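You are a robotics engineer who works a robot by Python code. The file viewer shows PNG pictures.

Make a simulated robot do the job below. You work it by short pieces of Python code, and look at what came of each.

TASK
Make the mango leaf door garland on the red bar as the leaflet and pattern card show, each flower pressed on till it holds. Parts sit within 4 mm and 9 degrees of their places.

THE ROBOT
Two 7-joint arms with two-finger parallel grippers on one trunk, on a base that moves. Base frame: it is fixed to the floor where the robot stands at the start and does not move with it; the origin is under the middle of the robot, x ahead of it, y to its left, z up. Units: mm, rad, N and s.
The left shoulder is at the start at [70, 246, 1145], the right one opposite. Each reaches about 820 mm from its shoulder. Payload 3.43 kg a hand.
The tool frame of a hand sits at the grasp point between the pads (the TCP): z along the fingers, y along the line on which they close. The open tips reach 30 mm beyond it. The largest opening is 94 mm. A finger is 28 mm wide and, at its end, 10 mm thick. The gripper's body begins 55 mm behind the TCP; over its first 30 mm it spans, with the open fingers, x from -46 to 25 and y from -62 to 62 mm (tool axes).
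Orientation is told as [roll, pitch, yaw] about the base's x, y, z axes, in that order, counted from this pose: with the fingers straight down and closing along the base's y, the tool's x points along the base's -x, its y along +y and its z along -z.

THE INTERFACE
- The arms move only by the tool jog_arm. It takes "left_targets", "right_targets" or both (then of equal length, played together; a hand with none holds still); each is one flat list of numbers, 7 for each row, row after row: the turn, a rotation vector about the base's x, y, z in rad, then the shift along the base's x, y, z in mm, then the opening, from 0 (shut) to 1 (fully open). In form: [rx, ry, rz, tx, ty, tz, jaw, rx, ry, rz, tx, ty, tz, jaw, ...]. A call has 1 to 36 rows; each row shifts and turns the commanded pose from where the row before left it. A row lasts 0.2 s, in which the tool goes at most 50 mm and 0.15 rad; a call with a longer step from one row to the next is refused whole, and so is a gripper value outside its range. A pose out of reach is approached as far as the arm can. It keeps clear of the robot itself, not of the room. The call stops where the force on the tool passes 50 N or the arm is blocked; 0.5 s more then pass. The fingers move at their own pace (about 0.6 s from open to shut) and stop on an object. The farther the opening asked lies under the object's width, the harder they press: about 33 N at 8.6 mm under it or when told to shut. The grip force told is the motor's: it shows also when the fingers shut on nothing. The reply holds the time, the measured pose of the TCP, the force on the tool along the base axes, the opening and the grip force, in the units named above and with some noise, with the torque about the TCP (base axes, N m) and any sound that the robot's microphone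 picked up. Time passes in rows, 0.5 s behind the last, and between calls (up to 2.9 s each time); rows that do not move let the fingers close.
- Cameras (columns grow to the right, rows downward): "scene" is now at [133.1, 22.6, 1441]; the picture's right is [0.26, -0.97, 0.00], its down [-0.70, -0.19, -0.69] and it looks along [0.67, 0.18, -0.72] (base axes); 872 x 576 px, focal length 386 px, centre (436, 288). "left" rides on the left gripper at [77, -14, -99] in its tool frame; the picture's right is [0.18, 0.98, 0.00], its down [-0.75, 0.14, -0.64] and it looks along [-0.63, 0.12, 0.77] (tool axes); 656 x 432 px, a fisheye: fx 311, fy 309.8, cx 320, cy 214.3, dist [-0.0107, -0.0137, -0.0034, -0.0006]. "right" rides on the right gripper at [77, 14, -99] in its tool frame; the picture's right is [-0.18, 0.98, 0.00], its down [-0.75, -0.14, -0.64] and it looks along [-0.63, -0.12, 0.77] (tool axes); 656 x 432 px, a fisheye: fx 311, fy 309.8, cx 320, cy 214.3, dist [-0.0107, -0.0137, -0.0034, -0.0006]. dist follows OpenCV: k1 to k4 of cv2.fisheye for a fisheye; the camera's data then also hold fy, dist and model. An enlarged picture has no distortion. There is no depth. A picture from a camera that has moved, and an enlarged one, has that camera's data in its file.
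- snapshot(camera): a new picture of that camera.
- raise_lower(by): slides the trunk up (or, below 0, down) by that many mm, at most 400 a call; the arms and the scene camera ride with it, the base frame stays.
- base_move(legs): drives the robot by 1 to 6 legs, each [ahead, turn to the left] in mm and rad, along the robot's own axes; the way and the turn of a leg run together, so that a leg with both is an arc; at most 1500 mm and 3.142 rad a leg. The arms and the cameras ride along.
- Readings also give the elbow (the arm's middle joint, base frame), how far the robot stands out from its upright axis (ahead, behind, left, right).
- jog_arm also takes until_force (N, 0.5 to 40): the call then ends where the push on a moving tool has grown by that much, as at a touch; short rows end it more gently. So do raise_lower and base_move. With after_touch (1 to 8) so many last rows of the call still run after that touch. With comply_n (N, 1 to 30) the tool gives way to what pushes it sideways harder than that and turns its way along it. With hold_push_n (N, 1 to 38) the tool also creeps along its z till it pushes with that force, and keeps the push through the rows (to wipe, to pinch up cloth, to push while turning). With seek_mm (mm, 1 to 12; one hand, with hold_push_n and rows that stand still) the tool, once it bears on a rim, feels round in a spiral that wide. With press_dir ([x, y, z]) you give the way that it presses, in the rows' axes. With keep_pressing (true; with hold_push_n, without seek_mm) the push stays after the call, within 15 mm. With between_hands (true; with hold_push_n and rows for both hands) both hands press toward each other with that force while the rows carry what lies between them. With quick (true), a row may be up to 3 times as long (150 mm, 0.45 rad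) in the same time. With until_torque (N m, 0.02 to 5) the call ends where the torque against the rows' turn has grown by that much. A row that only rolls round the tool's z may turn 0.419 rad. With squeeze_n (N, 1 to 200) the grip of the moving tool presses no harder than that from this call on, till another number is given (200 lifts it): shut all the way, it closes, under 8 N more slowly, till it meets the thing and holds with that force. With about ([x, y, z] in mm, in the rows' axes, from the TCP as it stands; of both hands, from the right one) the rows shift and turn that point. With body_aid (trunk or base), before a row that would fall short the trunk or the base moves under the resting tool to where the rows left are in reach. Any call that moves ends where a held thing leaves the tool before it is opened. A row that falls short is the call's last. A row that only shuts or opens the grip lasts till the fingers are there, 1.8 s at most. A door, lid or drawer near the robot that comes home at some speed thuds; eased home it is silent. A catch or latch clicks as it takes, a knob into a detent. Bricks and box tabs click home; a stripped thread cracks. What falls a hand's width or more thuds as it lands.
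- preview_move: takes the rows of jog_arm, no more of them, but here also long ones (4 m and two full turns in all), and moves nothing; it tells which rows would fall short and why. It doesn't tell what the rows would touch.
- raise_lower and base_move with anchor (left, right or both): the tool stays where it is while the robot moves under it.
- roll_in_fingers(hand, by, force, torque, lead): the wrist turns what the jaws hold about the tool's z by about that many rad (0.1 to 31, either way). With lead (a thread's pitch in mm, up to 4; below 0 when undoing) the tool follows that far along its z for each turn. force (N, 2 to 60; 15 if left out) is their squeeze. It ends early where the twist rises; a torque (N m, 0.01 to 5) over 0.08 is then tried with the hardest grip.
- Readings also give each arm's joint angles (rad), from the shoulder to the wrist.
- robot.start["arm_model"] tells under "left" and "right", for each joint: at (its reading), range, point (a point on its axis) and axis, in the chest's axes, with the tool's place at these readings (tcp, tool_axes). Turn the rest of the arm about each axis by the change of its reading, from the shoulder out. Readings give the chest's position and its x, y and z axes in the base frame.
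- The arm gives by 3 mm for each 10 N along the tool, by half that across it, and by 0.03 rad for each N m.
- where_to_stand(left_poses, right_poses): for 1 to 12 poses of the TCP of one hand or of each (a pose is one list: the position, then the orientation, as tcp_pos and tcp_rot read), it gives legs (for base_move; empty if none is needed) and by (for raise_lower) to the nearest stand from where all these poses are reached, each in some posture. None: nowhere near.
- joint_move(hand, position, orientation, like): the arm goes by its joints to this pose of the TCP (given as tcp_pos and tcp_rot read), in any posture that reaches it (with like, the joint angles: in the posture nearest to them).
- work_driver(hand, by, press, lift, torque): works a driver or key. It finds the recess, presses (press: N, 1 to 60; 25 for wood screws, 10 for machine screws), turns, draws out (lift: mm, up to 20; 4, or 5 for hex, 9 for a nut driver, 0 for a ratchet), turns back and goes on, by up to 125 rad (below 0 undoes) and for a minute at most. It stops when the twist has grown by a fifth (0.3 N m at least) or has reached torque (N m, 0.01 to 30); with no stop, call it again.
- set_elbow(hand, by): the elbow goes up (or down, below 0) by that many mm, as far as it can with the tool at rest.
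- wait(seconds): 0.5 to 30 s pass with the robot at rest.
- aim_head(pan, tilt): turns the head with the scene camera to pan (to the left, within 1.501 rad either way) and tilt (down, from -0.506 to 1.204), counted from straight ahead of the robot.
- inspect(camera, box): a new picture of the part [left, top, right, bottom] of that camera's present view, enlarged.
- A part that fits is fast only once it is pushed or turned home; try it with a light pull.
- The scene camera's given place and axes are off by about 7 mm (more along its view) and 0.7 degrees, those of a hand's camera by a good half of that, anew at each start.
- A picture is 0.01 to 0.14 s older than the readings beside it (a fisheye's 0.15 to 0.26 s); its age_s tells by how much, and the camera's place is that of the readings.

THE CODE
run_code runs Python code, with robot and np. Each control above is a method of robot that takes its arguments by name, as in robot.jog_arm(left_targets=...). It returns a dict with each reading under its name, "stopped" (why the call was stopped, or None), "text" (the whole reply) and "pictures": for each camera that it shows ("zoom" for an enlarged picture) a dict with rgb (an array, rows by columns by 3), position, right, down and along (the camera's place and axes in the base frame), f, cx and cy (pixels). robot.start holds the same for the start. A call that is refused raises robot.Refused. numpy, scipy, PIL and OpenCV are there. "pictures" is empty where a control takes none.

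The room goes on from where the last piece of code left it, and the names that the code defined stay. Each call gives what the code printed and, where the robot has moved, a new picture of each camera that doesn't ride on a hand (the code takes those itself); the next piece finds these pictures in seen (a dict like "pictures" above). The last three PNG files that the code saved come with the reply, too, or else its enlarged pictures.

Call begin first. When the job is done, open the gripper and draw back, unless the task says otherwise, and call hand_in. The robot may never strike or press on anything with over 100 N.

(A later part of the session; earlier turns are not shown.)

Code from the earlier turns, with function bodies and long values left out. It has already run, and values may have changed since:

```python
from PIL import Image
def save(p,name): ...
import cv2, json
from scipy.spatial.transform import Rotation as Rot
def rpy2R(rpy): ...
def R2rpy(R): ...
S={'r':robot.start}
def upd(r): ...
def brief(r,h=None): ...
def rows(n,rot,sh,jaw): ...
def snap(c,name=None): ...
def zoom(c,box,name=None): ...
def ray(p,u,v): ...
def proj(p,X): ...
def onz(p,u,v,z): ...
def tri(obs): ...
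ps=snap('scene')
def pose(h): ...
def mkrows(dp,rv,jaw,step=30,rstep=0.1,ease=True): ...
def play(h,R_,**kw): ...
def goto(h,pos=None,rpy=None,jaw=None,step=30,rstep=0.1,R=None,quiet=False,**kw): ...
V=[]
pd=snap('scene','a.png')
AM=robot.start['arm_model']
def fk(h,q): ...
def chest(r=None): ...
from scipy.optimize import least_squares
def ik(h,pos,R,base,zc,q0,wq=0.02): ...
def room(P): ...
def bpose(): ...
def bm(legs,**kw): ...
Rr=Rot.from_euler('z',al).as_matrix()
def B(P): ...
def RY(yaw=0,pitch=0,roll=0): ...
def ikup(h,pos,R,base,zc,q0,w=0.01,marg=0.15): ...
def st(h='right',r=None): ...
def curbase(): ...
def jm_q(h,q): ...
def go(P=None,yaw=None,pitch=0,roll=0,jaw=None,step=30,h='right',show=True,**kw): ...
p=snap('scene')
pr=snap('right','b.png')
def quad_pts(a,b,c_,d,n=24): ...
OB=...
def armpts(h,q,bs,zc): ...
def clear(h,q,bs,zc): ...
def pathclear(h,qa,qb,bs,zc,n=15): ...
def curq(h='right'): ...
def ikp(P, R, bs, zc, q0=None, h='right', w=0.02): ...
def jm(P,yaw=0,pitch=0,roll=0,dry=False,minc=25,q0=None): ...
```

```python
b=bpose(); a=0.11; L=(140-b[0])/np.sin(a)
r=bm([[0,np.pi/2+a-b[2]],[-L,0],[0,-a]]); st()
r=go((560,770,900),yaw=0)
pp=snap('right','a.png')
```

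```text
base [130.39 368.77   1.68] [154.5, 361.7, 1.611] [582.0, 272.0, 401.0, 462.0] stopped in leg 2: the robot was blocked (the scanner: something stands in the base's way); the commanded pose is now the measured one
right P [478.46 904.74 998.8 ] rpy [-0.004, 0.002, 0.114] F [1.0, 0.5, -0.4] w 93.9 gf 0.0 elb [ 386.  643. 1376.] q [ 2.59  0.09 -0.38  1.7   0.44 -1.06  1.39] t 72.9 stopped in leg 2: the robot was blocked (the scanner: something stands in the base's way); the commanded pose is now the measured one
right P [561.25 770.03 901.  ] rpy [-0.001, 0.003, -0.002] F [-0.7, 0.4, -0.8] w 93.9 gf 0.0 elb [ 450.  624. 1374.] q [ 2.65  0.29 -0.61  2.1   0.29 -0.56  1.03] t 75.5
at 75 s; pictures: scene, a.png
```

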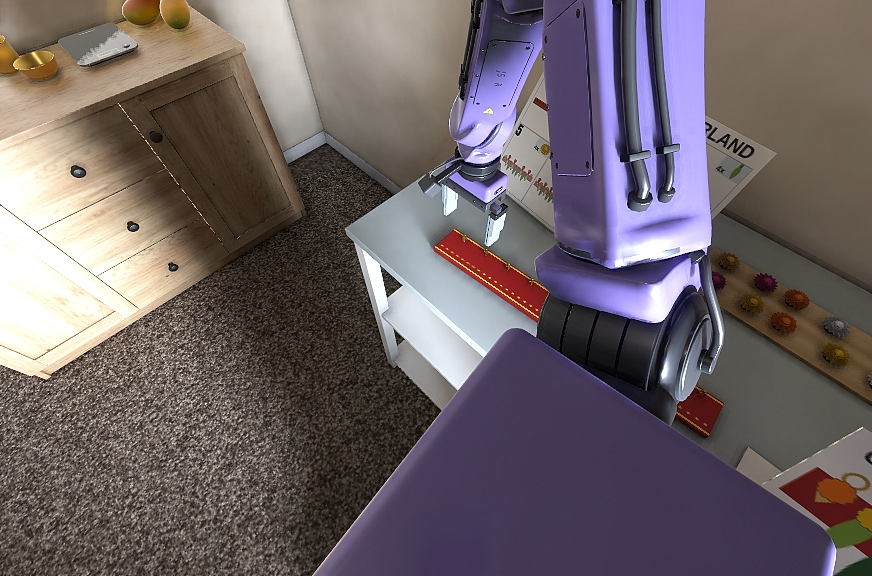

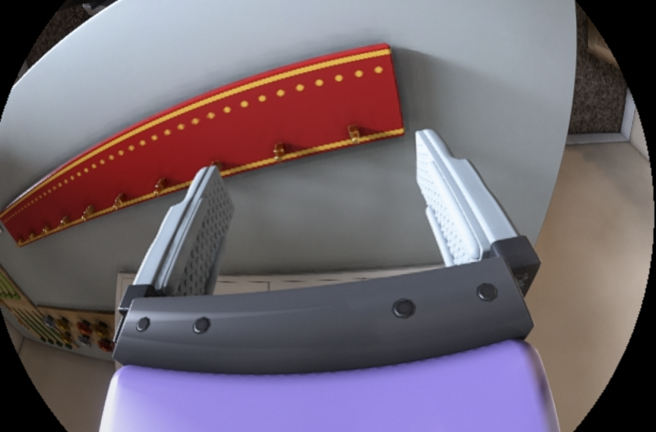

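```python
b=bpose(); r=bm([[0,np.pi/2-b[2]]]); st()
r=go((560,780,880),yaw=0)
pp=snap('right','a.png')
z1=zoom('right',[250,70,410,175],'b.png'); print({k:v for k,v in z1.items() if k!='rgb'}, z1['rgb'].shape)
```

```text
base [130.93 368.1    1.57] [156.4, 356.7, 1.498] [582.0, 272.0, 401.0, 533.0] None
right P [602.53 718.05 901.5 ] rpy [-0.0, 0.001, -0.116] F [0.5, 0.2, 0.3] w 93.9 gf 0.1 elb [ 475.  589. 1375.] q [ 2.65  0.29 -0.61  2.1   0.29 -0.56  1.03] t 77.4 
right P [560.38 779.59 880.6 ] rpy [0.0, 0.004, 0.003] F [-0.3, -0.4, 0.7] w 93.9 gf 0.1 elb [ 456.  626. 1353.] q [ 2.49  0.24 -0.42  1.97  0.31 -0.58  1.09] t 79.2 
{'position': array([537.7, 758.2, 980.7]), 'right': array([ 0.25,  0.97, -0.  ]), 'down': array([ 0.75, -0.19,  0.64]), 'along': array([ 0.62, -0.16, -0.77]), 'f': 1144.4, 'cx': 284.7, 'cy': 699.6, 'age_s': 0.2} (656, 656, 3)
at 79 s; pictures: scene, a.png, b.png
```

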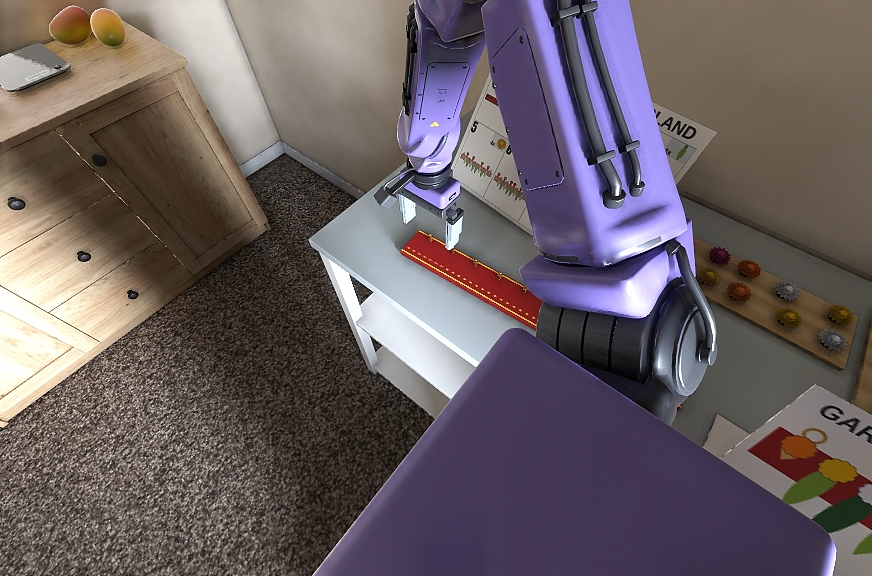

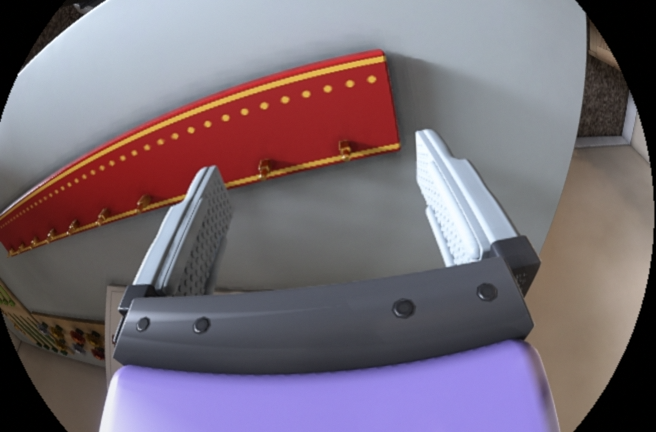

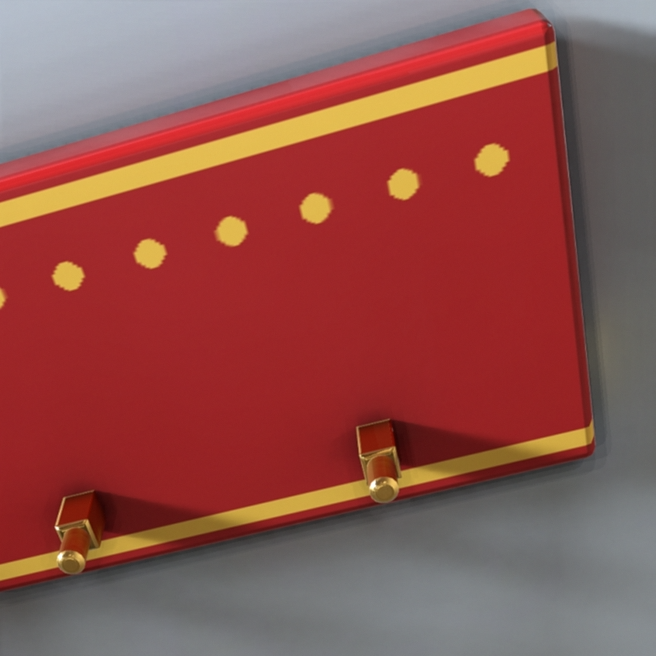

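```python
np.set_printoptions(precision=4)
for i in range(4):
    r=upd(robot.wait(seconds=0.5)); p_=snap('right')
    P,Rm=pose('right'); Rc=np.array([p_['right'],p_['down'],p_['along']]).T
    print(P,r['right_tcp_rot'],p_['position'],Rm.T@(p_['position']-P),(Rm.T@Rc)[:,2],r['chest position'])
print(robot.snapshot(camera='right').keys())
np.set_printoptions(precision=2)
```

```text
[612.7 739.2 879.6] [0.0, 0.006, -0.066] [537.5 758.6 980.6] [  76.9204   14.3982 -100.5403] [-0.6324 -0.1177  0.7656] [155.8, 358.0, 1145.0]
[612.7 739.1 879.6] [0.0, 0.006, -0.066] [537.5 758.6 980.7] [  76.9276   14.4979 -100.6402] [-0.6325 -0.1177  0.7656] [155.8, 358.0, 1145.0]
[612.7 739.1 879.6] [0.0, 0.006, -0.066] [537.5 758.6 980.7] [  76.9276   14.4979 -100.6402] [-0.6324 -0.1177  0.7656] [155.8, 358.0, 1145.0]
[612.7 739.1 879.6] [0.0, 0.006, -0.066] [537.5 758.6 980.7] [  76.9276   14.4979 -100.6402] [-0.6325 -0.1178  0.7656] [155.8, 358.0, 1145.0]
dict_keys(['stopped', 'text', 'taken', 'pictures'])
at 81 s; pictures: scene
```

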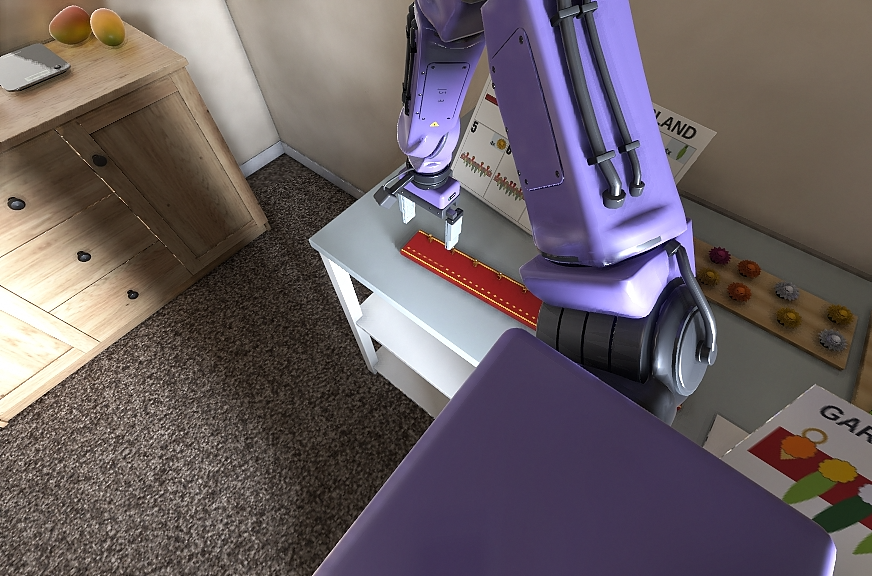

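```python
def rproj(p,P): return proj(p,B(P))
def ronz(p,u,v,z): return room(onz(p,u,v,z))
def zat(P,half=60,name=None,cam='right',p0=None):
    p0=p0 or snap(cam); uv=rproj(p0,P); H,W=p0['rgb'].shape[:2]
    u=np.clip(uv[0],half,W-half); v=np.clip(uv[1],half,H-half)
    z=zoom(cam,[u-half,v-half,u+half,v+half],name); z['tcp']=pose('right'); return z
dots0=[ronz(z1,*uv,799) for uv in [(491,159),(403,184),(316,208),(231,231),(150,254),(68,276)]]
print(np.array(dots0)); print(ronz(z1,384,490,818),ronz(z1,71,562,818))
CAL=[]
for P,yaw,pit,rol in [((560,780,880),0,0,0),((520,780,880),0,0,0),((520,760,930),0,0,0),((540,810,880),0.5,0,0),((540,840,880),0.9,0,0),((540,750,880),-0.5,0,0),((540,730,880),-0.8,0,0),((530,780,885),0,0.3,0),((540,780,885),0,-0.25,0),((530,780,890),0,0,0.25),((530,780,890),0,0,-0.2),((500,790,870),0,0,0)]:
    r=go(P,yaw,pit,rol,show=True)
    if r['stopped']: break
    r=upd(robot.wait(seconds=0.5))
    CAL.append(zat((560,790,800),80))
def sheet(ims,name,cols=4,sz=328):
    n=len(ims); rws=(n+cols-1)//cols; M=np.zeros((rws*sz,cols*sz,3),np.uint8)
    for i,im in enumerate(ims):
        M[i//cols*sz:(i//cols+1)*sz,i%cols*sz:(i%cols+1)*sz]=cv2.resize(im,(sz,sz),interpolation=cv2.INTER_AREA)
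    Image.fromarray(M).save(name)
sheet([c['rgb'] for c in CAL],'a.png')
```

```text
[[535.67 814.98 799.  ]
 [536.8  801.75 799.  ]
 [537.85 788.33 799.  ]
 [538.83 774.9  799.  ]
 [539.95 761.75 799.  ]
 [540.92 748.14 799.  ]]
[576.97 792.5  818.  ] [581.03 739.04 818.  ]
right P [559.64 780.24 880.1 ] rpy [-0.001, -0.005, -0.004] F [-0.3, 0.1, 0.0] w 93.9 gf 0.1 elb [ 453.  629. 1350.] q [ 2.49  0.23 -0.42  1.97  0.32 -0.57  1.1 ] t 82.0 
right P [521.37 778.4  879.1 ] rpy [0.0, -0.005, -0.002] F [-0.3, 0.3, 0.3] w 93.9 gf 0.1 elb [ 428.  630. 1354.] q [ 2.5   0.15 -0.36  2.04  0.35 -0.53  1.14] t 83.6 
right P [518.55 761.26 930.1 ] rpy [-0.001, 0.002, -0.003] F [-0.3, 0.2, 0.2] w 93.9 gf 0.1 elb [ 413.  587. 1391.] q [ 2.68  0.09 -0.41  2.13  0.36 -0.65  1.17] t 85.2 
right P [540.76 811.21 880.7 ] rpy [-0.001, 0.003, 0.498] F [-0.7, -0.2, 0.1] w 93.9 gf 0.1 elb [ 463.  629. 1343.] q [ 2.47  0.27 -0.32  1.89  0.16 -0.63  0.82] t 87.9 
right P [540.72 839.28 881.3 ] rpy [-0.002, 0.002, 0.906] F [0.3, 0.2, 0.8] w 93.9 gf 0.1 elb [ 476.  637. 1329.] q [ 2.43  0.33 -0.24  1.78  0.03 -0.7   0.57] t 90.4 
right P [540.18 751.33 878.  ] rpy [0.006, 0.003, -0.498] F [-0.3, 0.1, -0.7] w 93.9 gf 0.0 elb [ 426.  626. 1362.] q [ 2.51  0.13 -0.45  2.11  0.52 -0.5   1.39] t 94.9 
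right P [539.66 729.94 881.7 ] rpy [-0.002, -0.001, -0.798] F [0.1, -0.2, -0.9] w 93.9 gf 0.0 elb [ 420.  622. 1365.] q [ 2.53  0.1  -0.49  2.18  0.63 -0.49  1.56] t 97.1 
right P [529.63 780.77 883.6 ] rpy [-0.004, 0.302, -0.0] F [0.0, -1.1, -1.0] w 93.9 gf 0.1 elb [ 512.  602. 1342.] q [ 2.55  0.45 -0.38  1.91  0.4  -0.79  1.05] t 100.4 
right P [540.17 779.1  884.9 ] rpy [0.003, -0.248, -0.004] F [-0.1, -1.0, -0.6] w 93.9 gf 0.0 elb [ 361.  644. 1347.] q [ 2.44 -0.09 -0.4   2.08  0.33 -0.42  1.22] t 103.3 
right P [529.26 778.84 889.7 ] rpy [0.245, -0.004, 0.002] F [0.2, 0.0, -0.2] w 93.9 gf 0.0 elb [ 478.  586. 1372.] q [ 2.66  0.32 -0.39  2.19  0.24 -0.2   0.94] t 105.8 
right P [530.38 780.02 891.2 ] rpy [-0.197, 0.001, -0.003] F [0.0, 0.8, 0.2] w 93.9 gf 0.1 elb [ 420.  645. 1341.] q [ 2.43  0.12 -0.37  1.89  0.35 -0.86  1.32] t 108.3 
right P [500.17 790.77 868.7 ] rpy [-0.007, 0.001, -0.002] F [-0.6, -0.5, 0.4] w 93.9 gf 0.1 elb [ 421.  637. 1348.] q [ 2.46  0.13 -0.3   2.02  0.33 -0.52  1.21] t 109.9
at 110 s; pictures: scene, a.png
```

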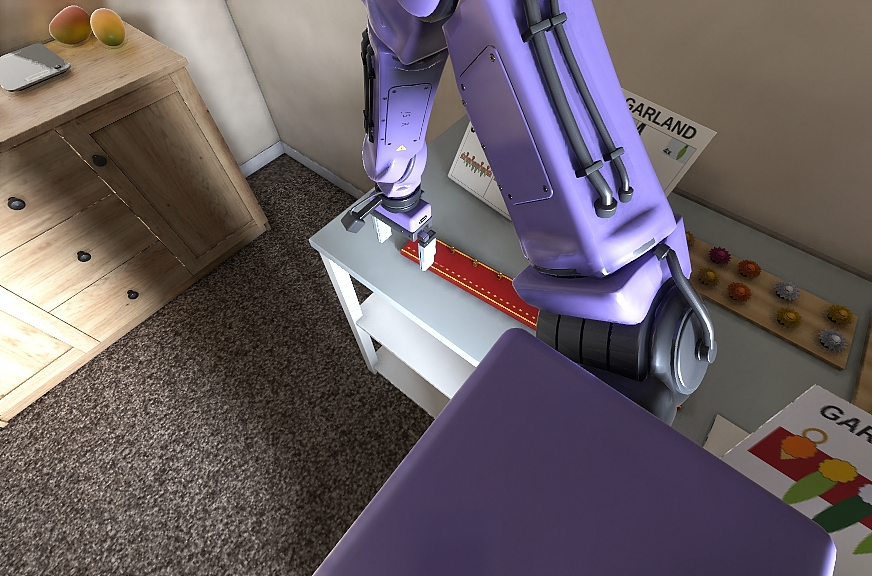

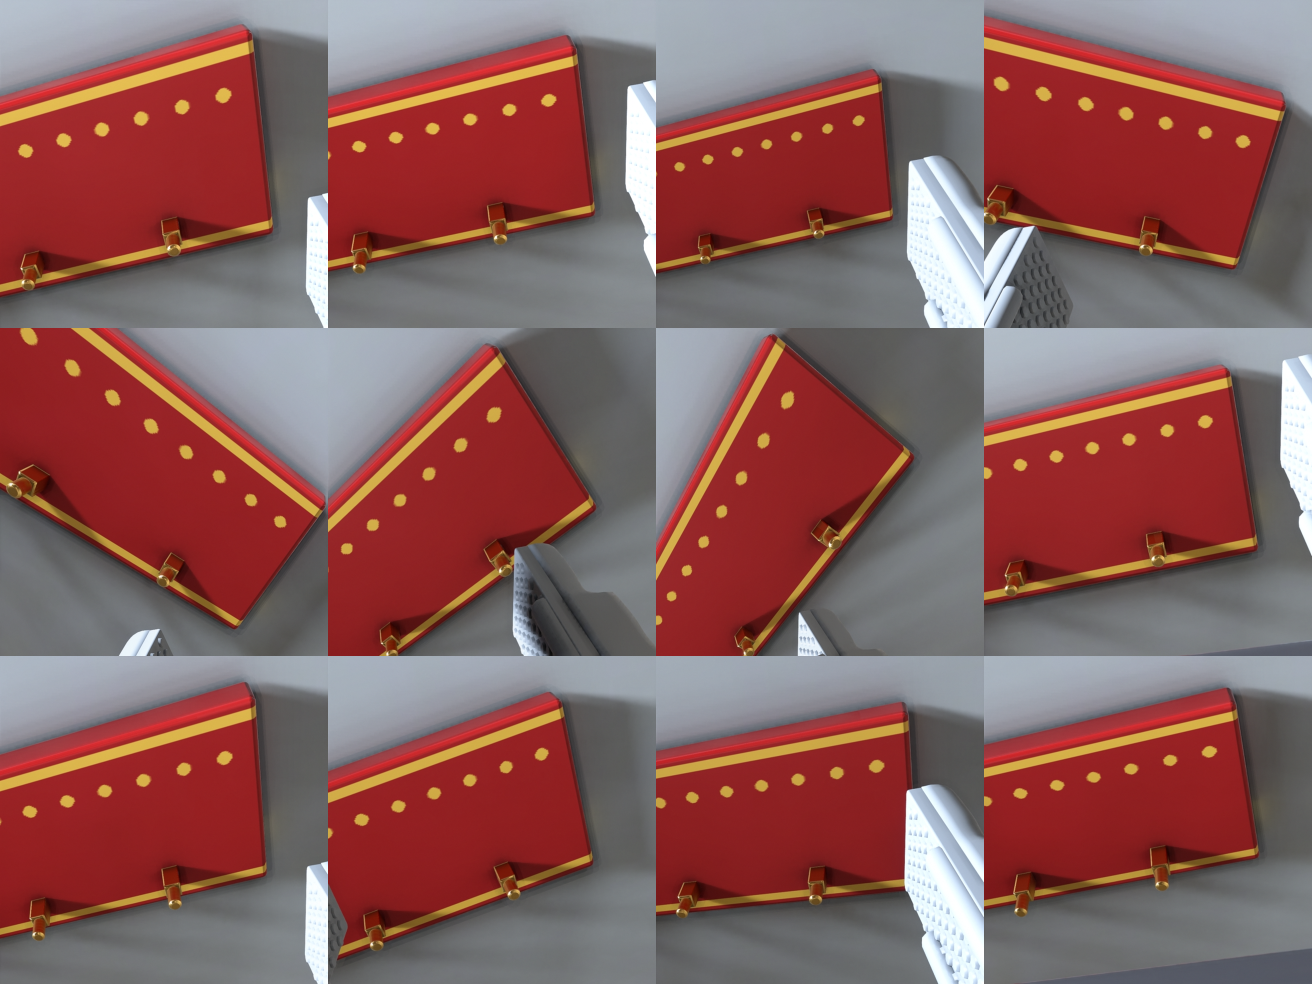

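```python
from scipy import ndimage as ndi
def finddots(im,amin=150,amax=2500):
    f=im.astype(float); m=(f[...,1]>0.55*f[...,0])&(f[...,2]<0.62*f[...,1])&(f[...,0]>110)
    lab,n=ndi.label(m); out=[]
    for i,sl in enumerate(ndi.find_objects(lab)):
        mm=lab[sl]==i+1; a=mm.sum()
        if a<amin or a>amax or sl[0].start==0 or sl[1].start==0 or sl[0].stop==im.shape[0] or sl[1].stop==im.shape[1]: continue
        if a/mm.size<0.6: continue
        cy,cx=ndi.center_of_mass(mm); out.append((cx+sl[1].start,cy+sl[0].start))
    return np.array(out)
obs=[]
for k,c_ in enumerate(CAL):
    D=finddots(c_['rgb']); W=np.array([ronz(c_,*d,799) for d in D])
    W_ok=[(w,d) for w,d in zip(W,D) if 520<w[0]<556]
    W_ok.sort(key=lambda t:-t[0][1])
    print(k,W_ok[0][0],len(W_ok), c_['tcp'][1].T@(c_['position']-c_['tcp'][0]))
    for j,(w,d) in enumerate(W_ok[:6]): obs.append((k,j,d))
def corr(p,x):
    Rc=np.array([p['right'],p['down'],p['along']]).T
    q=dict(p); q['position']=np.array(p['position'])+Rc@x[:3]; R2=Rc@Rot.from_rotvec(x[3:6]).as_matrix()
    q['right'],q['down'],q['along']=R2.T; return q
def fromtcp(p):
    P,Rm=p['tcp']; q=dict(p); q['position']=P+Rm@np.array([77,14,-99.]); return q
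def fit(cams):
    def res(x):
        cs=[corr(c_,x[:6]) for c_ in cams]; Pts=x[6:].reshape(-1,3); out=[]
        for k,j,d in obs:
            e=(rproj(cs[k],Pts[j])-d)*np.linalg.norm(B(Pts[j])-cs[k]['position'])/cs[k]['f']; out+=list(e)
        return np.r_[out,x[:3]/4*0.3,x[3:6]/0.007*0.3]
    s=least_squares(res,np.r_[np.zeros(6),np.array(dots0).ravel()])
    print(s.x[:3],s.x[3:6]*1000,'rms',np.sqrt(np.mean(s.fun[:-6]**2))); print(s.x[6:].reshape(-1,3))
    E=s.fun[:-6].reshape(-1,2); print(np.array([E[[o[0]==k for o in obs]].mean(0) for k in range(len(cams))]).T)
    return s.x
x1=fit(CAL); x2=fit([fromtcp(c_) for c_ in CAL])
```

```text
0 [535.46 814.47 799.  ] 6 [ 76.32  14.5  -99.83]
1 [536.17 814.3  799.  ] 6 [ 76.11  15.72 -99.63]
2 [535.75 814.31 799.  ] 7 [  76.16   16.08 -100.26]
3 [536.92 813.59 799.  ] 7 [  75.88   12.13 -100.24]
4 [536.79 814.48 799.  ] 7 [ 77.69  13.84 -99.5 ]
5 [535.02 814.5  799.  ] 6 [  77.1    14.53 -100.28]
6 [535.06 814.88 799.  ] 7 [ 75.66  15.75 -98.64]
7 [536.94 815.1  799.  ] 6 [ 75.39  14.11 -99.91]
8 [534.29 814.86 799.  ] 6 [ 76.2   14.76 -99.89]
9 [536.32 812.57 799.  ] 6 [  75.67   14.57 -101.  ]
10 [535.82 815.3  799.  ] 6 [ 76.22  14.89 -99.09]
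11 [535.41 815.42 799.  ] 6 [ 76.07  14.55 -99.53]
[-0.59 -2.18  4.59] [ 5.18  2.17 13.44] rms 0.36438561482117665
[[536.57 815.02 793.91]
 [537.45 801.8  793.79]
 [538.34 788.32 793.66]
 [539.22 775.09 793.54]
 [540.12 761.9  793.39]
 [541.   748.38 793.29]]
[[-0.08  0.15 -0.19  0.73 -0.2   0.33 -0.06 -0.24 -0.73  0.59  0.11 -0.39]
 [ 0.35 -0.45  0.01 -0.22  0.06 -0.09  0.01  0.52  0.11 -0.5  -0.29  0.51]]
[-3.11 -2.16  2.31] [ 3.19 23.06 14.25] rms 0.6137249184062762
[[534.78 816.29 794.68]
 [535.82 803.   794.38]
 [536.87 789.46 794.1 ]
 [537.9  776.19 793.84]
 [538.94 762.98 793.57]
 [539.96 749.45 793.36]]
[[ 0.22  1.18  0.31 -0.74  0.36 -0.43  0.06 -0.93 -0.08  0.57  0.05 -0.62]
 [ 0.18 -0.85 -0.15  1.16 -0.54 -1.01  0.45  0.82  0.31  0.13 -0.62  0.15]]
at 110 s; pictures: none, as the robot has not moved
```

```python
XC=x1[:6].copy()
def C_(p): return corr(p,XC)
def rtri(obs):
    X,e=tri([(C_(p),u,v) for p,u,v in obs]); return room(X),e
def conz(p,u,v,z): return ronz(C_(p),u,v,z)
def zat(P,half=60,name=None,cam='right',p0=None):
    p0=p0 or snap(cam); uv=rproj(C_(p0) if cam=='right' else p0,P); H,W=p0['rgb'].shape[:2]
    u=np.clip(uv[0],half,W-half); v=np.clip(uv[1],half,H-half)
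    z=zoom(cam,[u-half,v-half,u+half,v+half],name); z['tcp']=pose('right'); return z
za=zat((578,793,803),25,'a.png')
r=go((590,790,860),0); robot.wait(seconds=0.5)
zb=zat((578,793,803),25,'b.png')
print(za['f'],zb['f'])
```

```text
right P [589.12 790.2  859.2 ] rpy [-0.001, -0.003, -0.0] F [0.1, 0.0, -0.8] w 93.9 gf 0.1 elb [ 479.  636. 1328.] q [ 2.41  0.32 -0.43  1.86  0.28 -0.58  1.08] t 112.2 
2447.2 2447.2
at 113 s; pictures: scene, a.png, b.png
```

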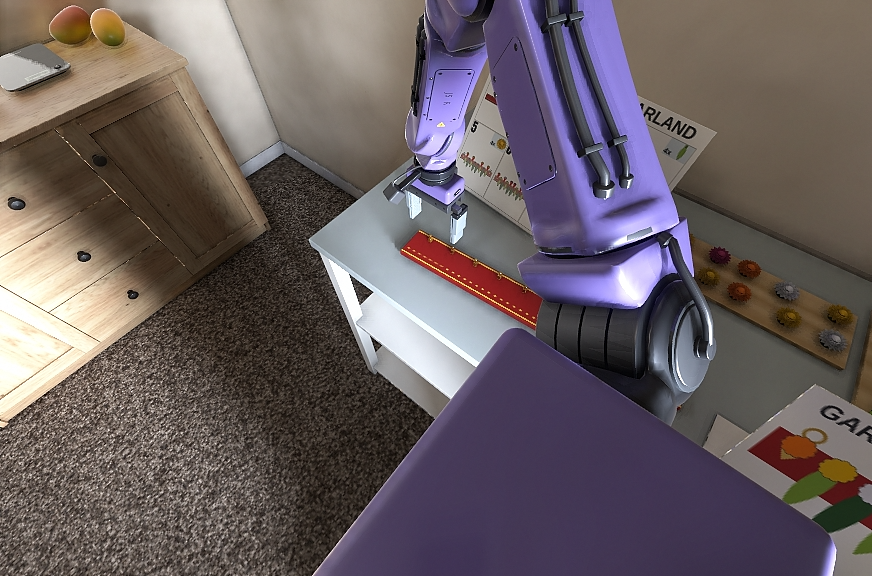

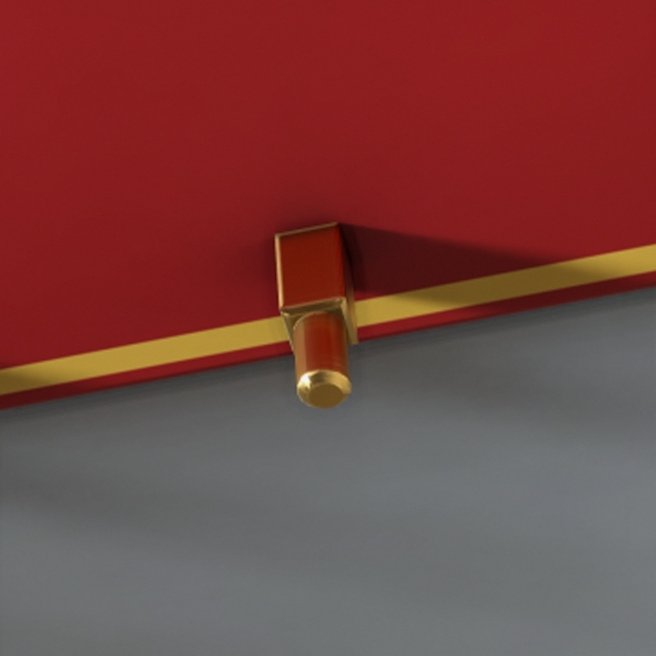

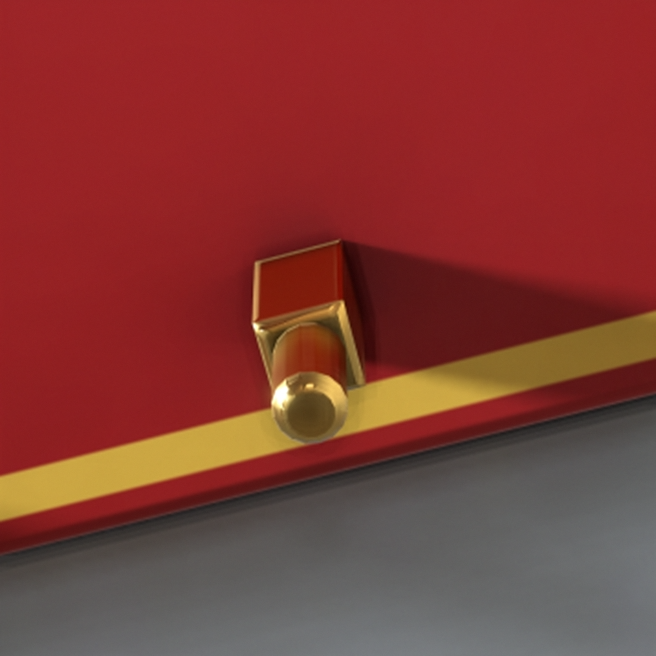

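```python
for n,a,b in [('top',(324,393),(311,413)),('base L',(275,235),(254,262)),('base R',(338,223),(342,239)),('sh L',(280,310),(253,323)),('sh R',(346,298),(345,300)),('sh back R',(358,342),(366,385))]:
    print(n,*rtri([(za,*a),(zb,*b)]))
print(np.linalg.norm(conz(zb,272,408,812)-conz(zb,348,408,812)),np.linalg.norm(conz(zb,289,413,813)-conz(zb,333,413,813)))
```

```text
top [580.2  791.79 809.19] [0.4, 0.4]
base L [576.99 788.72 790.87] [0.48, 0.48]
base R [576.61 794.81 790.94] [0.4, 0.4]
sh L [577.01 788.71 801.12] [0.44, 0.44]
sh R [576.69 794.82 801.16] [0.41, 0.41]
sh back R [582.85 795.08 800.64] [0.42, 0.42]
4.686519067572293 2.6979788509219285
at 113 s; pictures: none, as the robot has not moved
```

```python
def rail(Y,X=130):
    # drive along the table to room Y, steering gently back to the rail line
    b=bpose(); d=Y-b[1]; dx=X-b[0]
    want=np.pi/2
    if abs(d)>100: want=np.pi/2-np.clip(dx/d,-0.02,0.02)
    legs=[]
    if abs(want-b[2])>0.006: legs.append([0,want-b[2]])
    legs.append([d,0])
    r=upd(robot.base_move(legs=[[float(a),float(c)] for a,c in legs])); b=bpose()
    print('base',b[:2],round(b[2],4),r['stopped'] or ''); return r
r=go((600,830,950),0)
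jm((640,800,1070))
r=rail(100); st()
r=upd(robot.aim_head(pan=-1.0,tilt=0.9))
snap('right','a.png')
```

```text
right P [600.2  828.65 952.8 ] rpy [0.007, 0.001, 0.001] F [0.5, 1.0, 1.2] w 93.9 gf 0.1 elb [ 458.  615. 1359.] q [ 2.55  0.25 -0.47  1.73  0.35 -0.9   1.21] t 114.6 
jm q [ 2.65  0.05 -0.75  1.67  0.69 -1.29  1.07] e 0.0 elb [ 411.  591. 1389.] {'card': 255, 'cardback': 272, 'leaflet': 187, 'back': 353, 'side': 846, 'tcpz': 952}
right P [ 639.05  800.26 1069.2 ] rpy [-0.002, -0.001, -0.002] F [0.0, 0.1, -1.1] w 93.9 gf 0.1 elb [ 409.  590. 1389.] q [ 2.65  0.04 -0.75  1.67  0.7  -1.29  1.07] t 116.0 
base [130.22  99.92] 1.5636 
right P [ 640.22  530.9  1069.3 ] rpy [-0.002, 0.001, -0.008] F [-0.2, -0.1, 0.6] w 93.9 gf 0.0 elb [ 409.  324. 1385.] q [ 2.65  0.04 -0.75  1.67  0.7  -1.29  1.07] t 118.6
at 120 s; pictures: scene, a.png
```

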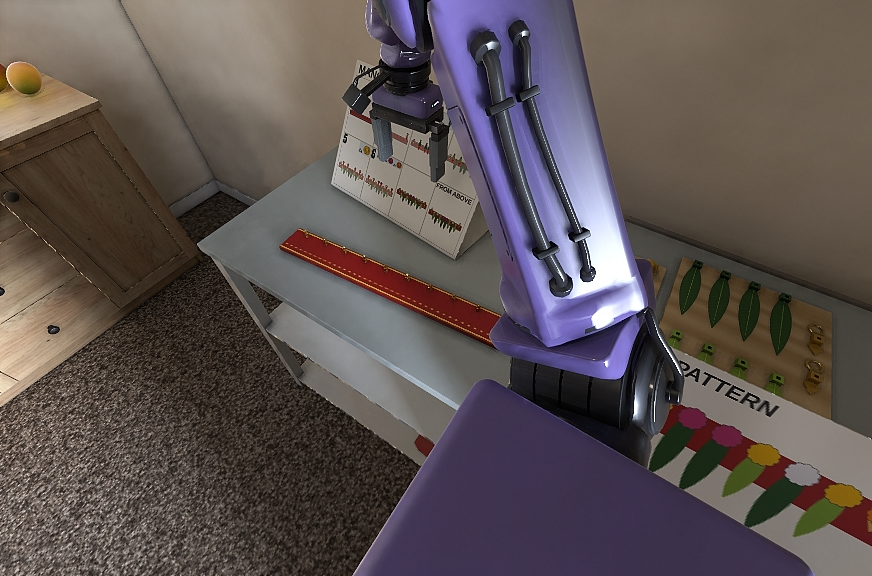

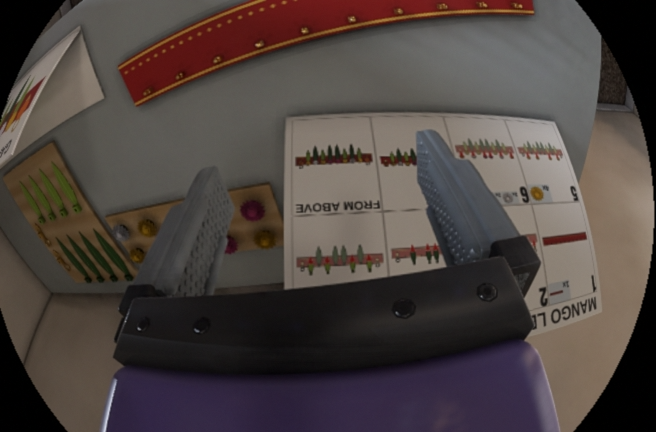

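```python
z=zoom('right',[285,110,385,210]); Image.fromarray(z['rgb'][::-1,::-1]).save('a.png')
r=rail(-150); st()
r=upd(robot.aim_head(pan=-1.5,tilt=0.9))
p=snap('scene'); zat((860,-90,800),130,'b.png',cam='scene')
```

```text
base [ 127.64 -149.96] 1.5682 
right P [ 638.74  281.11 1070.2 ] rpy [-0.002, -0.001, -0.003] F [0.2, 0.8, -0.4] w 93.9 gf 0.1 elb [ 408.   75. 1390.] q [ 2.65  0.04 -0.75  1.67  0.7  -1.29  1.07] t 122.8
at 124 s; pictures: scene, a.png, b.png
```

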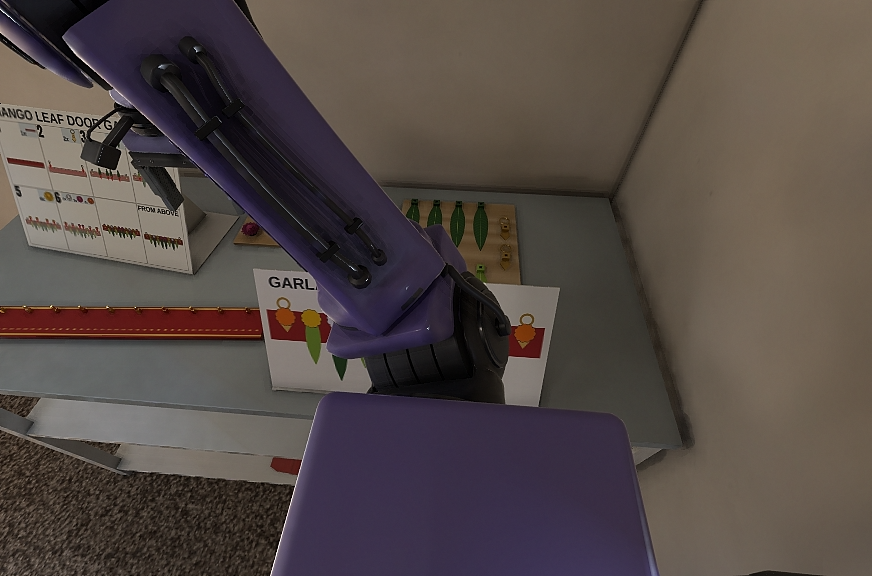

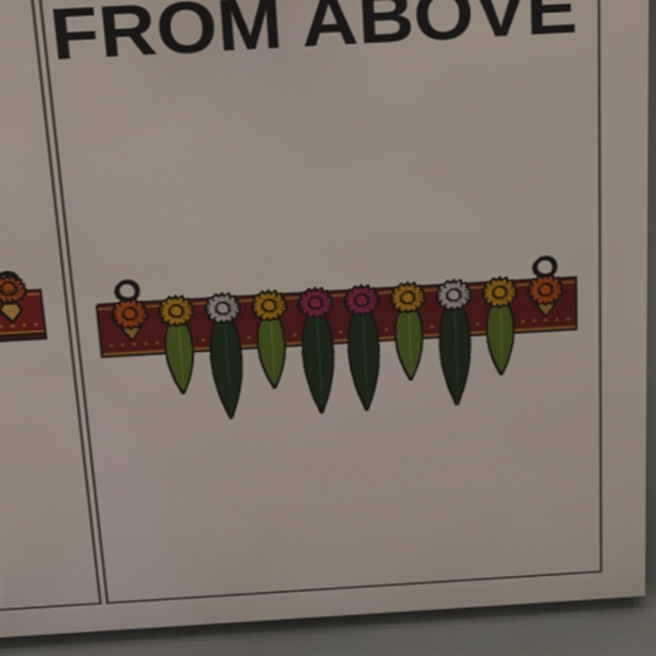

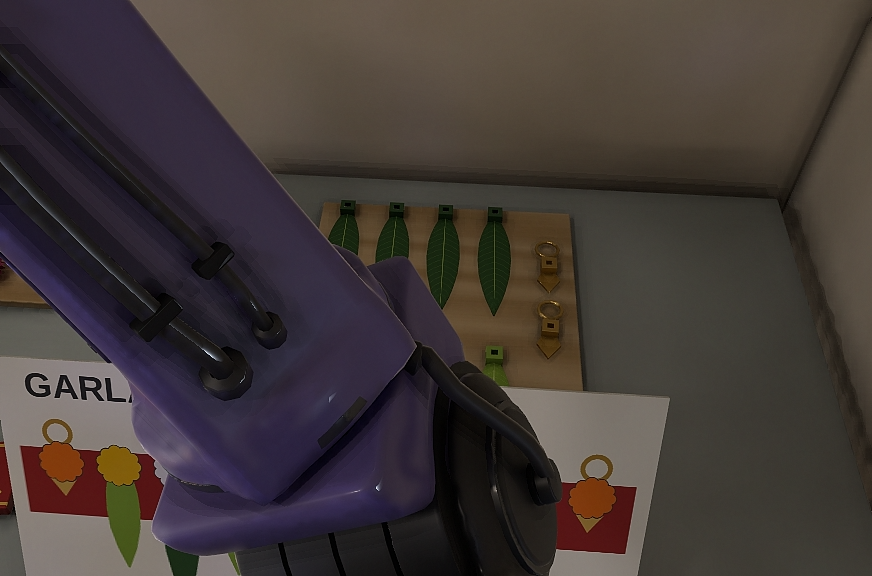

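```python
bs,zc=curbase()
for P in [(850,-100,1050),(870,-205,920),(892,-212,830),(801,-208,830),(762,-153,830),(760,14,830),(968,-156,830),(967,11,830)]:
    for q0 in [np.array([2.6,1.1,-1.3,1.3,0.6,-1.0,0.0])]:
        q,e,el=ikp(P,RY(),bs,zc,q0); print(P,q,round(e,1),el.round(0),{k:round(v) for k,v in clear('right',q,bs,zc).items()})
jm((850,-100,1050),dry=True)
```

```text
(850, -100, 1050) [ 2.53  0.59 -1.77  1.57  1.18 -1.46 -0.11] 0.0 [ 561.   44. 1332.] {'card': 174, 'cardback': 196, 'leaflet': 466, 'back': 143, 'side': 305, 'tcpz': 1050}
(870, -205, 920) [ 2.56  1.01 -1.81  1.43  1.28 -1.25 -0.42] 0.0 [ 636.  -14. 1257.] {'card': 151, 'cardback': 184, 'leaflet': 466, 'back': 123, 'side': 200, 'tcpz': 920}
(892, -212, 830) [ 2.5   1.25 -1.66  1.21  1.26 -1.13 -0.4 ] 0.0 [ 660.  -44. 1196.] {'card': 112, 'cardback': 147, 'leaflet': 465, 'back': 101, 'side': 193, 'tcpz': 830}
(801, -208, 830) [ 2.54  1.05 -1.67  1.68  1.33 -0.93 -0.74] 0.0 [ 642.  -15. 1244.] {'card': 120, 'cardback': 101, 'leaflet': 460, 'back': 192, 'side': 197, 'tcpz': 830}
(762, -153, 830) [ 2.53  0.89 -1.54  1.9   1.31 -0.78 -0.78] 0.0 [ 619.   13. 1275.] {'card': 85, 'cardback': 63, 'leaflet': 457, 'back': 231, 'side': 252, 'tcpz': 830}
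(760, 14, 830) [ 2.48  0.68 -1.13  1.89  0.93 -0.6  -0.2 ] 0.0 [ 580.   58. 1300.] {'card': 84, 'cardback': 61, 'leaflet': 359, 'back': 233, 'side': 330, 'tcpz': 830}
(968, -156, 830) [ 2.4   1.46 -1.44  0.66  1.06 -1.32  0.05] 0.1 [ 667.  -74. 1144.] {'card': 78, 'cardback': 112, 'leaflet': 480, 'back': 25, 'side': 249, 'tcpz': 830}
(967, 11, 830) [ 2.33  1.36 -0.74  0.65  0.35 -1.25  0.5 ] 0.1 [ 663.  -35. 1156.] {'card': 87, 'cardback': 121, 'leaflet': 388, 'back': 26, 'side': 330, 'tcpz': 830}
jm q [ 2.53  0.59 -1.77  1.57  1.18 -1.46 -0.11] e 0.0 elb [ 561.   44. 1332.] {'card': 88, 'cardback': 112, 'leaflet': 200, 'back': 143, 'side': 305, 'tcpz': 1044}
at 124 s; pictures: none, as the robot has not moved
```

```python
Q0=np.array([2.5,1.1,-1.5,1.3,1.1,-1.0,-0.2])
jm((850,-100,1050),q0=Q0)
robot.wait(seconds=0.5)
pa=snap('right','a.png')
jm((830,-205,900),q0=Q0)
upd(robot.wait(seconds=0.5))
pb=snap('right','b.png')
za=zat((845,-208,800),80,'c.png')
```

```text
jm q [ 2.53  0.59 -1.77  1.57  1.18 -1.46 -0.11] e 0.0 elb [ 561.   44. 1332.] {'card': 88, 'cardback': 112, 'leaflet': 200, 'back': 143, 'side': 305, 'tcpz': 1044}
right P [ 850.23 -100.12 1050.3 ] rpy [0.004, 0.0, 0.001] F [0.1, -0.1, 1.6] w 93.9 gf 0.0 elb [ 561.   31. 1344.] q [ 2.6   0.58 -1.75  1.57  1.09 -1.42 -0.08] t 126.2 
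jm q [ 2.56  0.94 -1.77  1.62  1.28 -1.12 -0.56] e 0.0 elb [ 628.   -6. 1269.] {'card': 136, 'cardback': 141, 'leaflet': 466, 'back': 140, 'side': 200, 'tcpz': 900}
right P [ 830.73 -205.31  899.9 ] rpy [0.0, -0.001, -0.0] F [-0.3, 0.0, 1.0] w 93.9 gf 0.0 elb [ 627.   -8. 1271.] q [ 2.59  0.94 -1.78  1.62  1.25 -1.1  -0.55] t 128.2
at 129 s; pictures: scene, a.png, b.png, c.png
```

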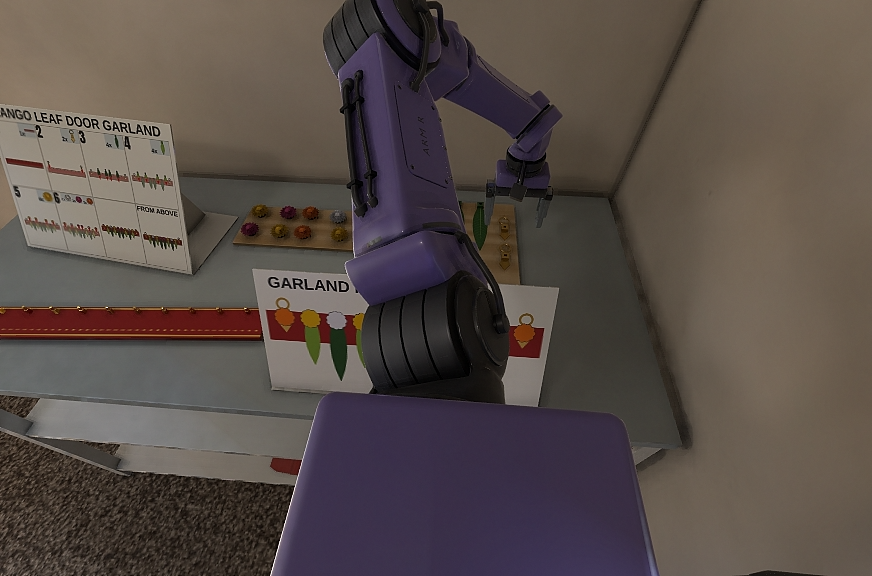

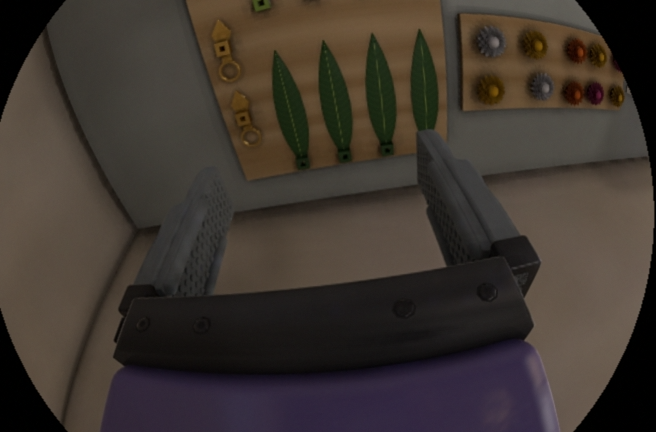

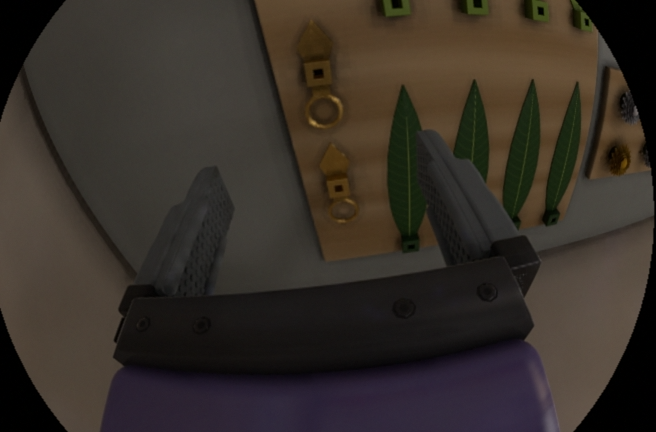

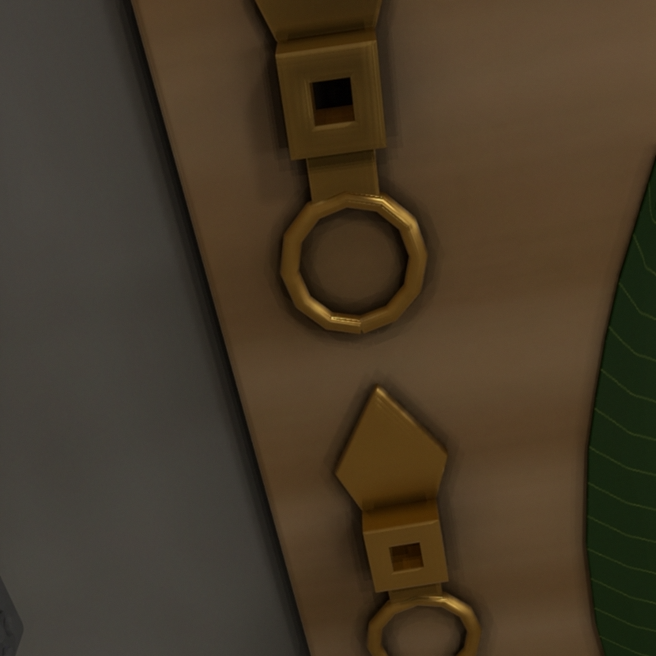

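```python
print(conz(za,333,101,803),conz(za,406,557,803))
def settle(): upd(robot.wait(seconds=0.5))
r=go((810,-208,865),0,jaw=0.45); settle()
zb=zat((800,-208,800),40,'a.png')
r=go((745,-208,865),0); settle()
zc_=zat((800,-208,800),40,'b.png')
snap('right','c.png')
```

```text
[ 800.79 -198.48  803.  ] [ 889.8  -200.71  803.  ]
right P [ 808.53 -206.05  864.8 ] rpy [-0.002, -0.003, -0.0] F [-0.1, 0.4, 0.0] w 42.6 gf 0.0 elb [ 630.  -13. 1265.] q [ 2.6   0.97 -1.74  1.69  1.26 -0.98 -0.67] t 129.7 
right P [ 746.84 -209.81  864.5 ] rpy [0.005, 0.005, -0.0] F [0.1, -0.2, -0.4] w 42.6 gf 0.1 elb [ 616.   -9. 1291.] q [ 2.64  0.88 -1.77  1.94  1.32 -0.89 -0.87] t 131.9
at 132 s; pictures: scene, a.png, b.png, c.png
```

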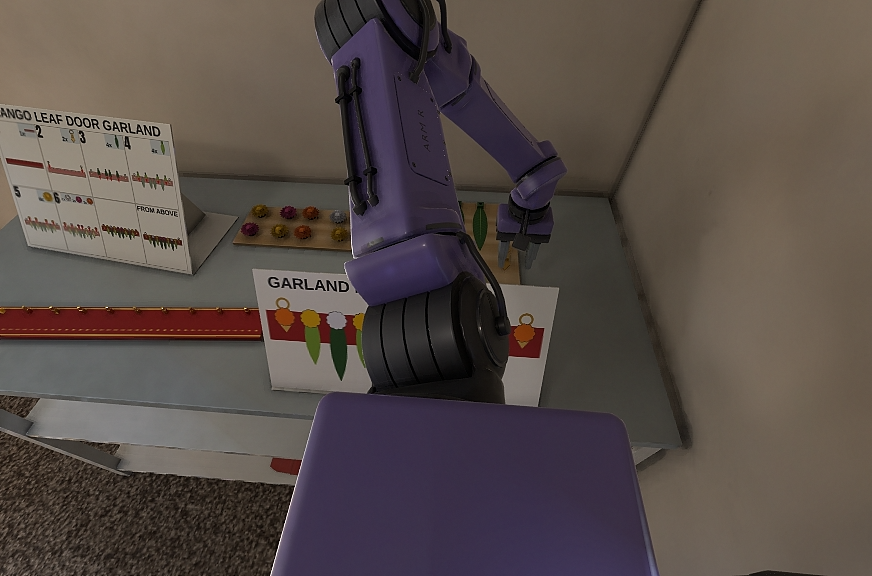

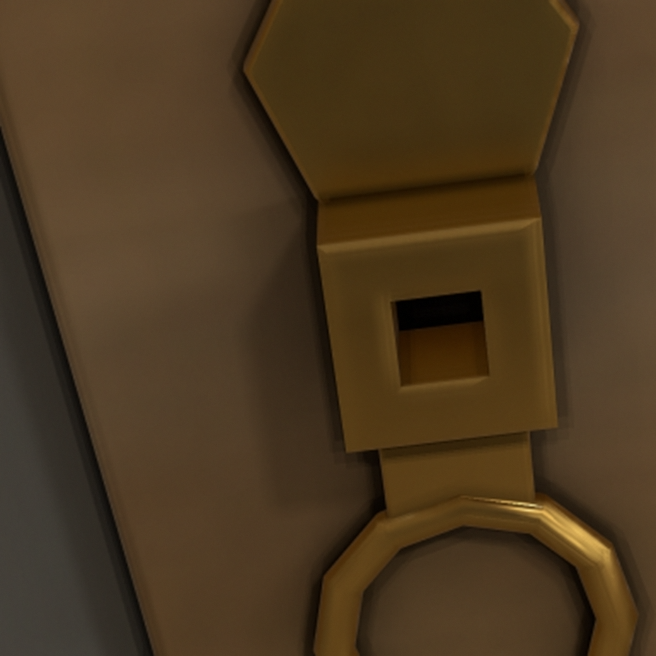

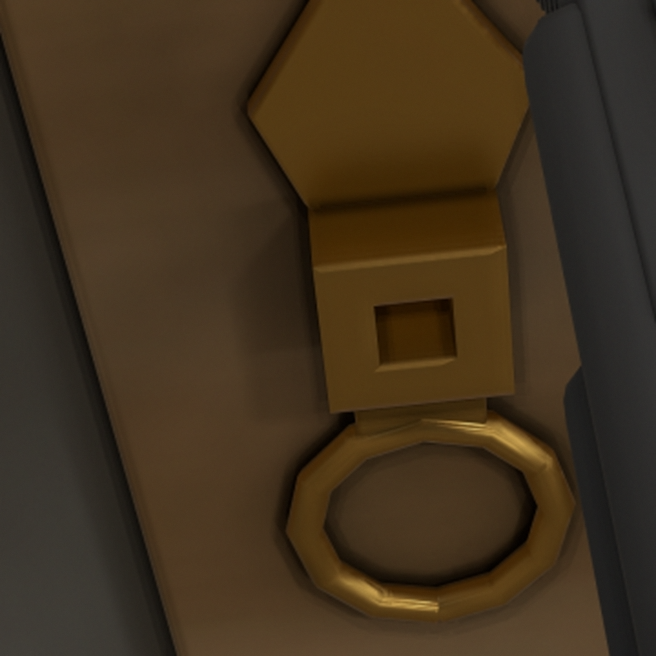

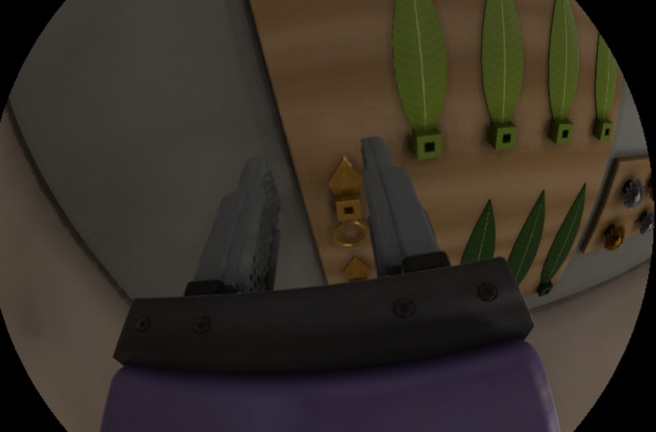

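```python
for n,a,b in [('top FL',(317,248),(313,267)),('top FR',(540,220),(507,247)),('top BL',(346,452),(331,412)),('top BR',(557,428),(514,395)),('hole FL',(394,301),(374,306)),('hole FR',(482,290),(453,297)),('hole BL',(401,387),(378,366)),('hole BR',(489,376),(457,357)),('base FL',(320,202),(309,208)),('base FR',(534,176),(496,189)),('tab L',(245,69),(247,107))]:
    print(n,*rtri([(zb,*a),(zc_,*b)]))
r=go((760,-208,880),0,jaw=0.17); settle(); st()
p0=snap('right')
P,Rm=pose('right'); tip=room(P+Rm@np.array([0,0,28.]))
zf=zat(tip,45,'a.png')
def drawpts(p,pts,name,cc=True):
    im=p['rgb'].copy()
    for P_ in pts:
        u,v=rproj(C_(p) if cc else p,P_); cv2.drawMarker(im,(int(round(u)),int(round(v))),(0,255,255),cv2.MARKER_CROSS,9,1)
    Image.fromarray(im).save(name)
w=S['r']['right_grip_width']/2
drawpts(zf,[room(P+Rm@np.array([x,y,z])) for x in (-14,0,14) for y in (-w,w) for z in (30,20)],'a.png')
```

```text
top FL [ 792.44 -207.56  801.13] [0.26, 0.26]
top FR [ 793.32 -191.85  801.63] [0.1, 0.1]
top BL [ 807.52 -208.53  801.98] [0.25, 0.25]
top BR [ 808.4  -192.96  802.54] [0.21, 0.21]
hole FL [ 796.99 -203.09  801.77] [0.39, 0.39]
hole FR [ 797.38 -196.7   801.83] [0.23, 0.23]
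hole BL [ 803.37 -203.73  801.87] [0.35, 0.35]
hole BR [ 803.75 -197.2   801.93] [0.2, 0.2]
base FL [ 792.17 -207.39  793.24] [0.3, 0.3]
base FR [ 793.16 -191.78  793.68] [0.16, 0.16]
tab L [ 782.83 -210.91  790.55] [0.33, 0.33]
right P [ 758.48 -208.5   880.  ] rpy [-0.004, -0.004, -0.001] F [0.0, 0.8, 0.1] w 15.3 gf 0.0 elb [ 613.   -3. 1291.] q [ 2.62  0.85 -1.78  1.91  1.29 -0.93 -0.81] t 133.4 
right P [ 758.57 -208.3   880.  ] rpy [-0.004, -0.004, -0.001] F [0.0, 0.3, 0.5] w 15.3 gf 0.1 elb [ 613.   -3. 1291.] q [ 2.62  0.85 -1.78  1.91  1.29 -0.93 -0.81] t 133.9
at 134 s; pictures: scene, a.png
```

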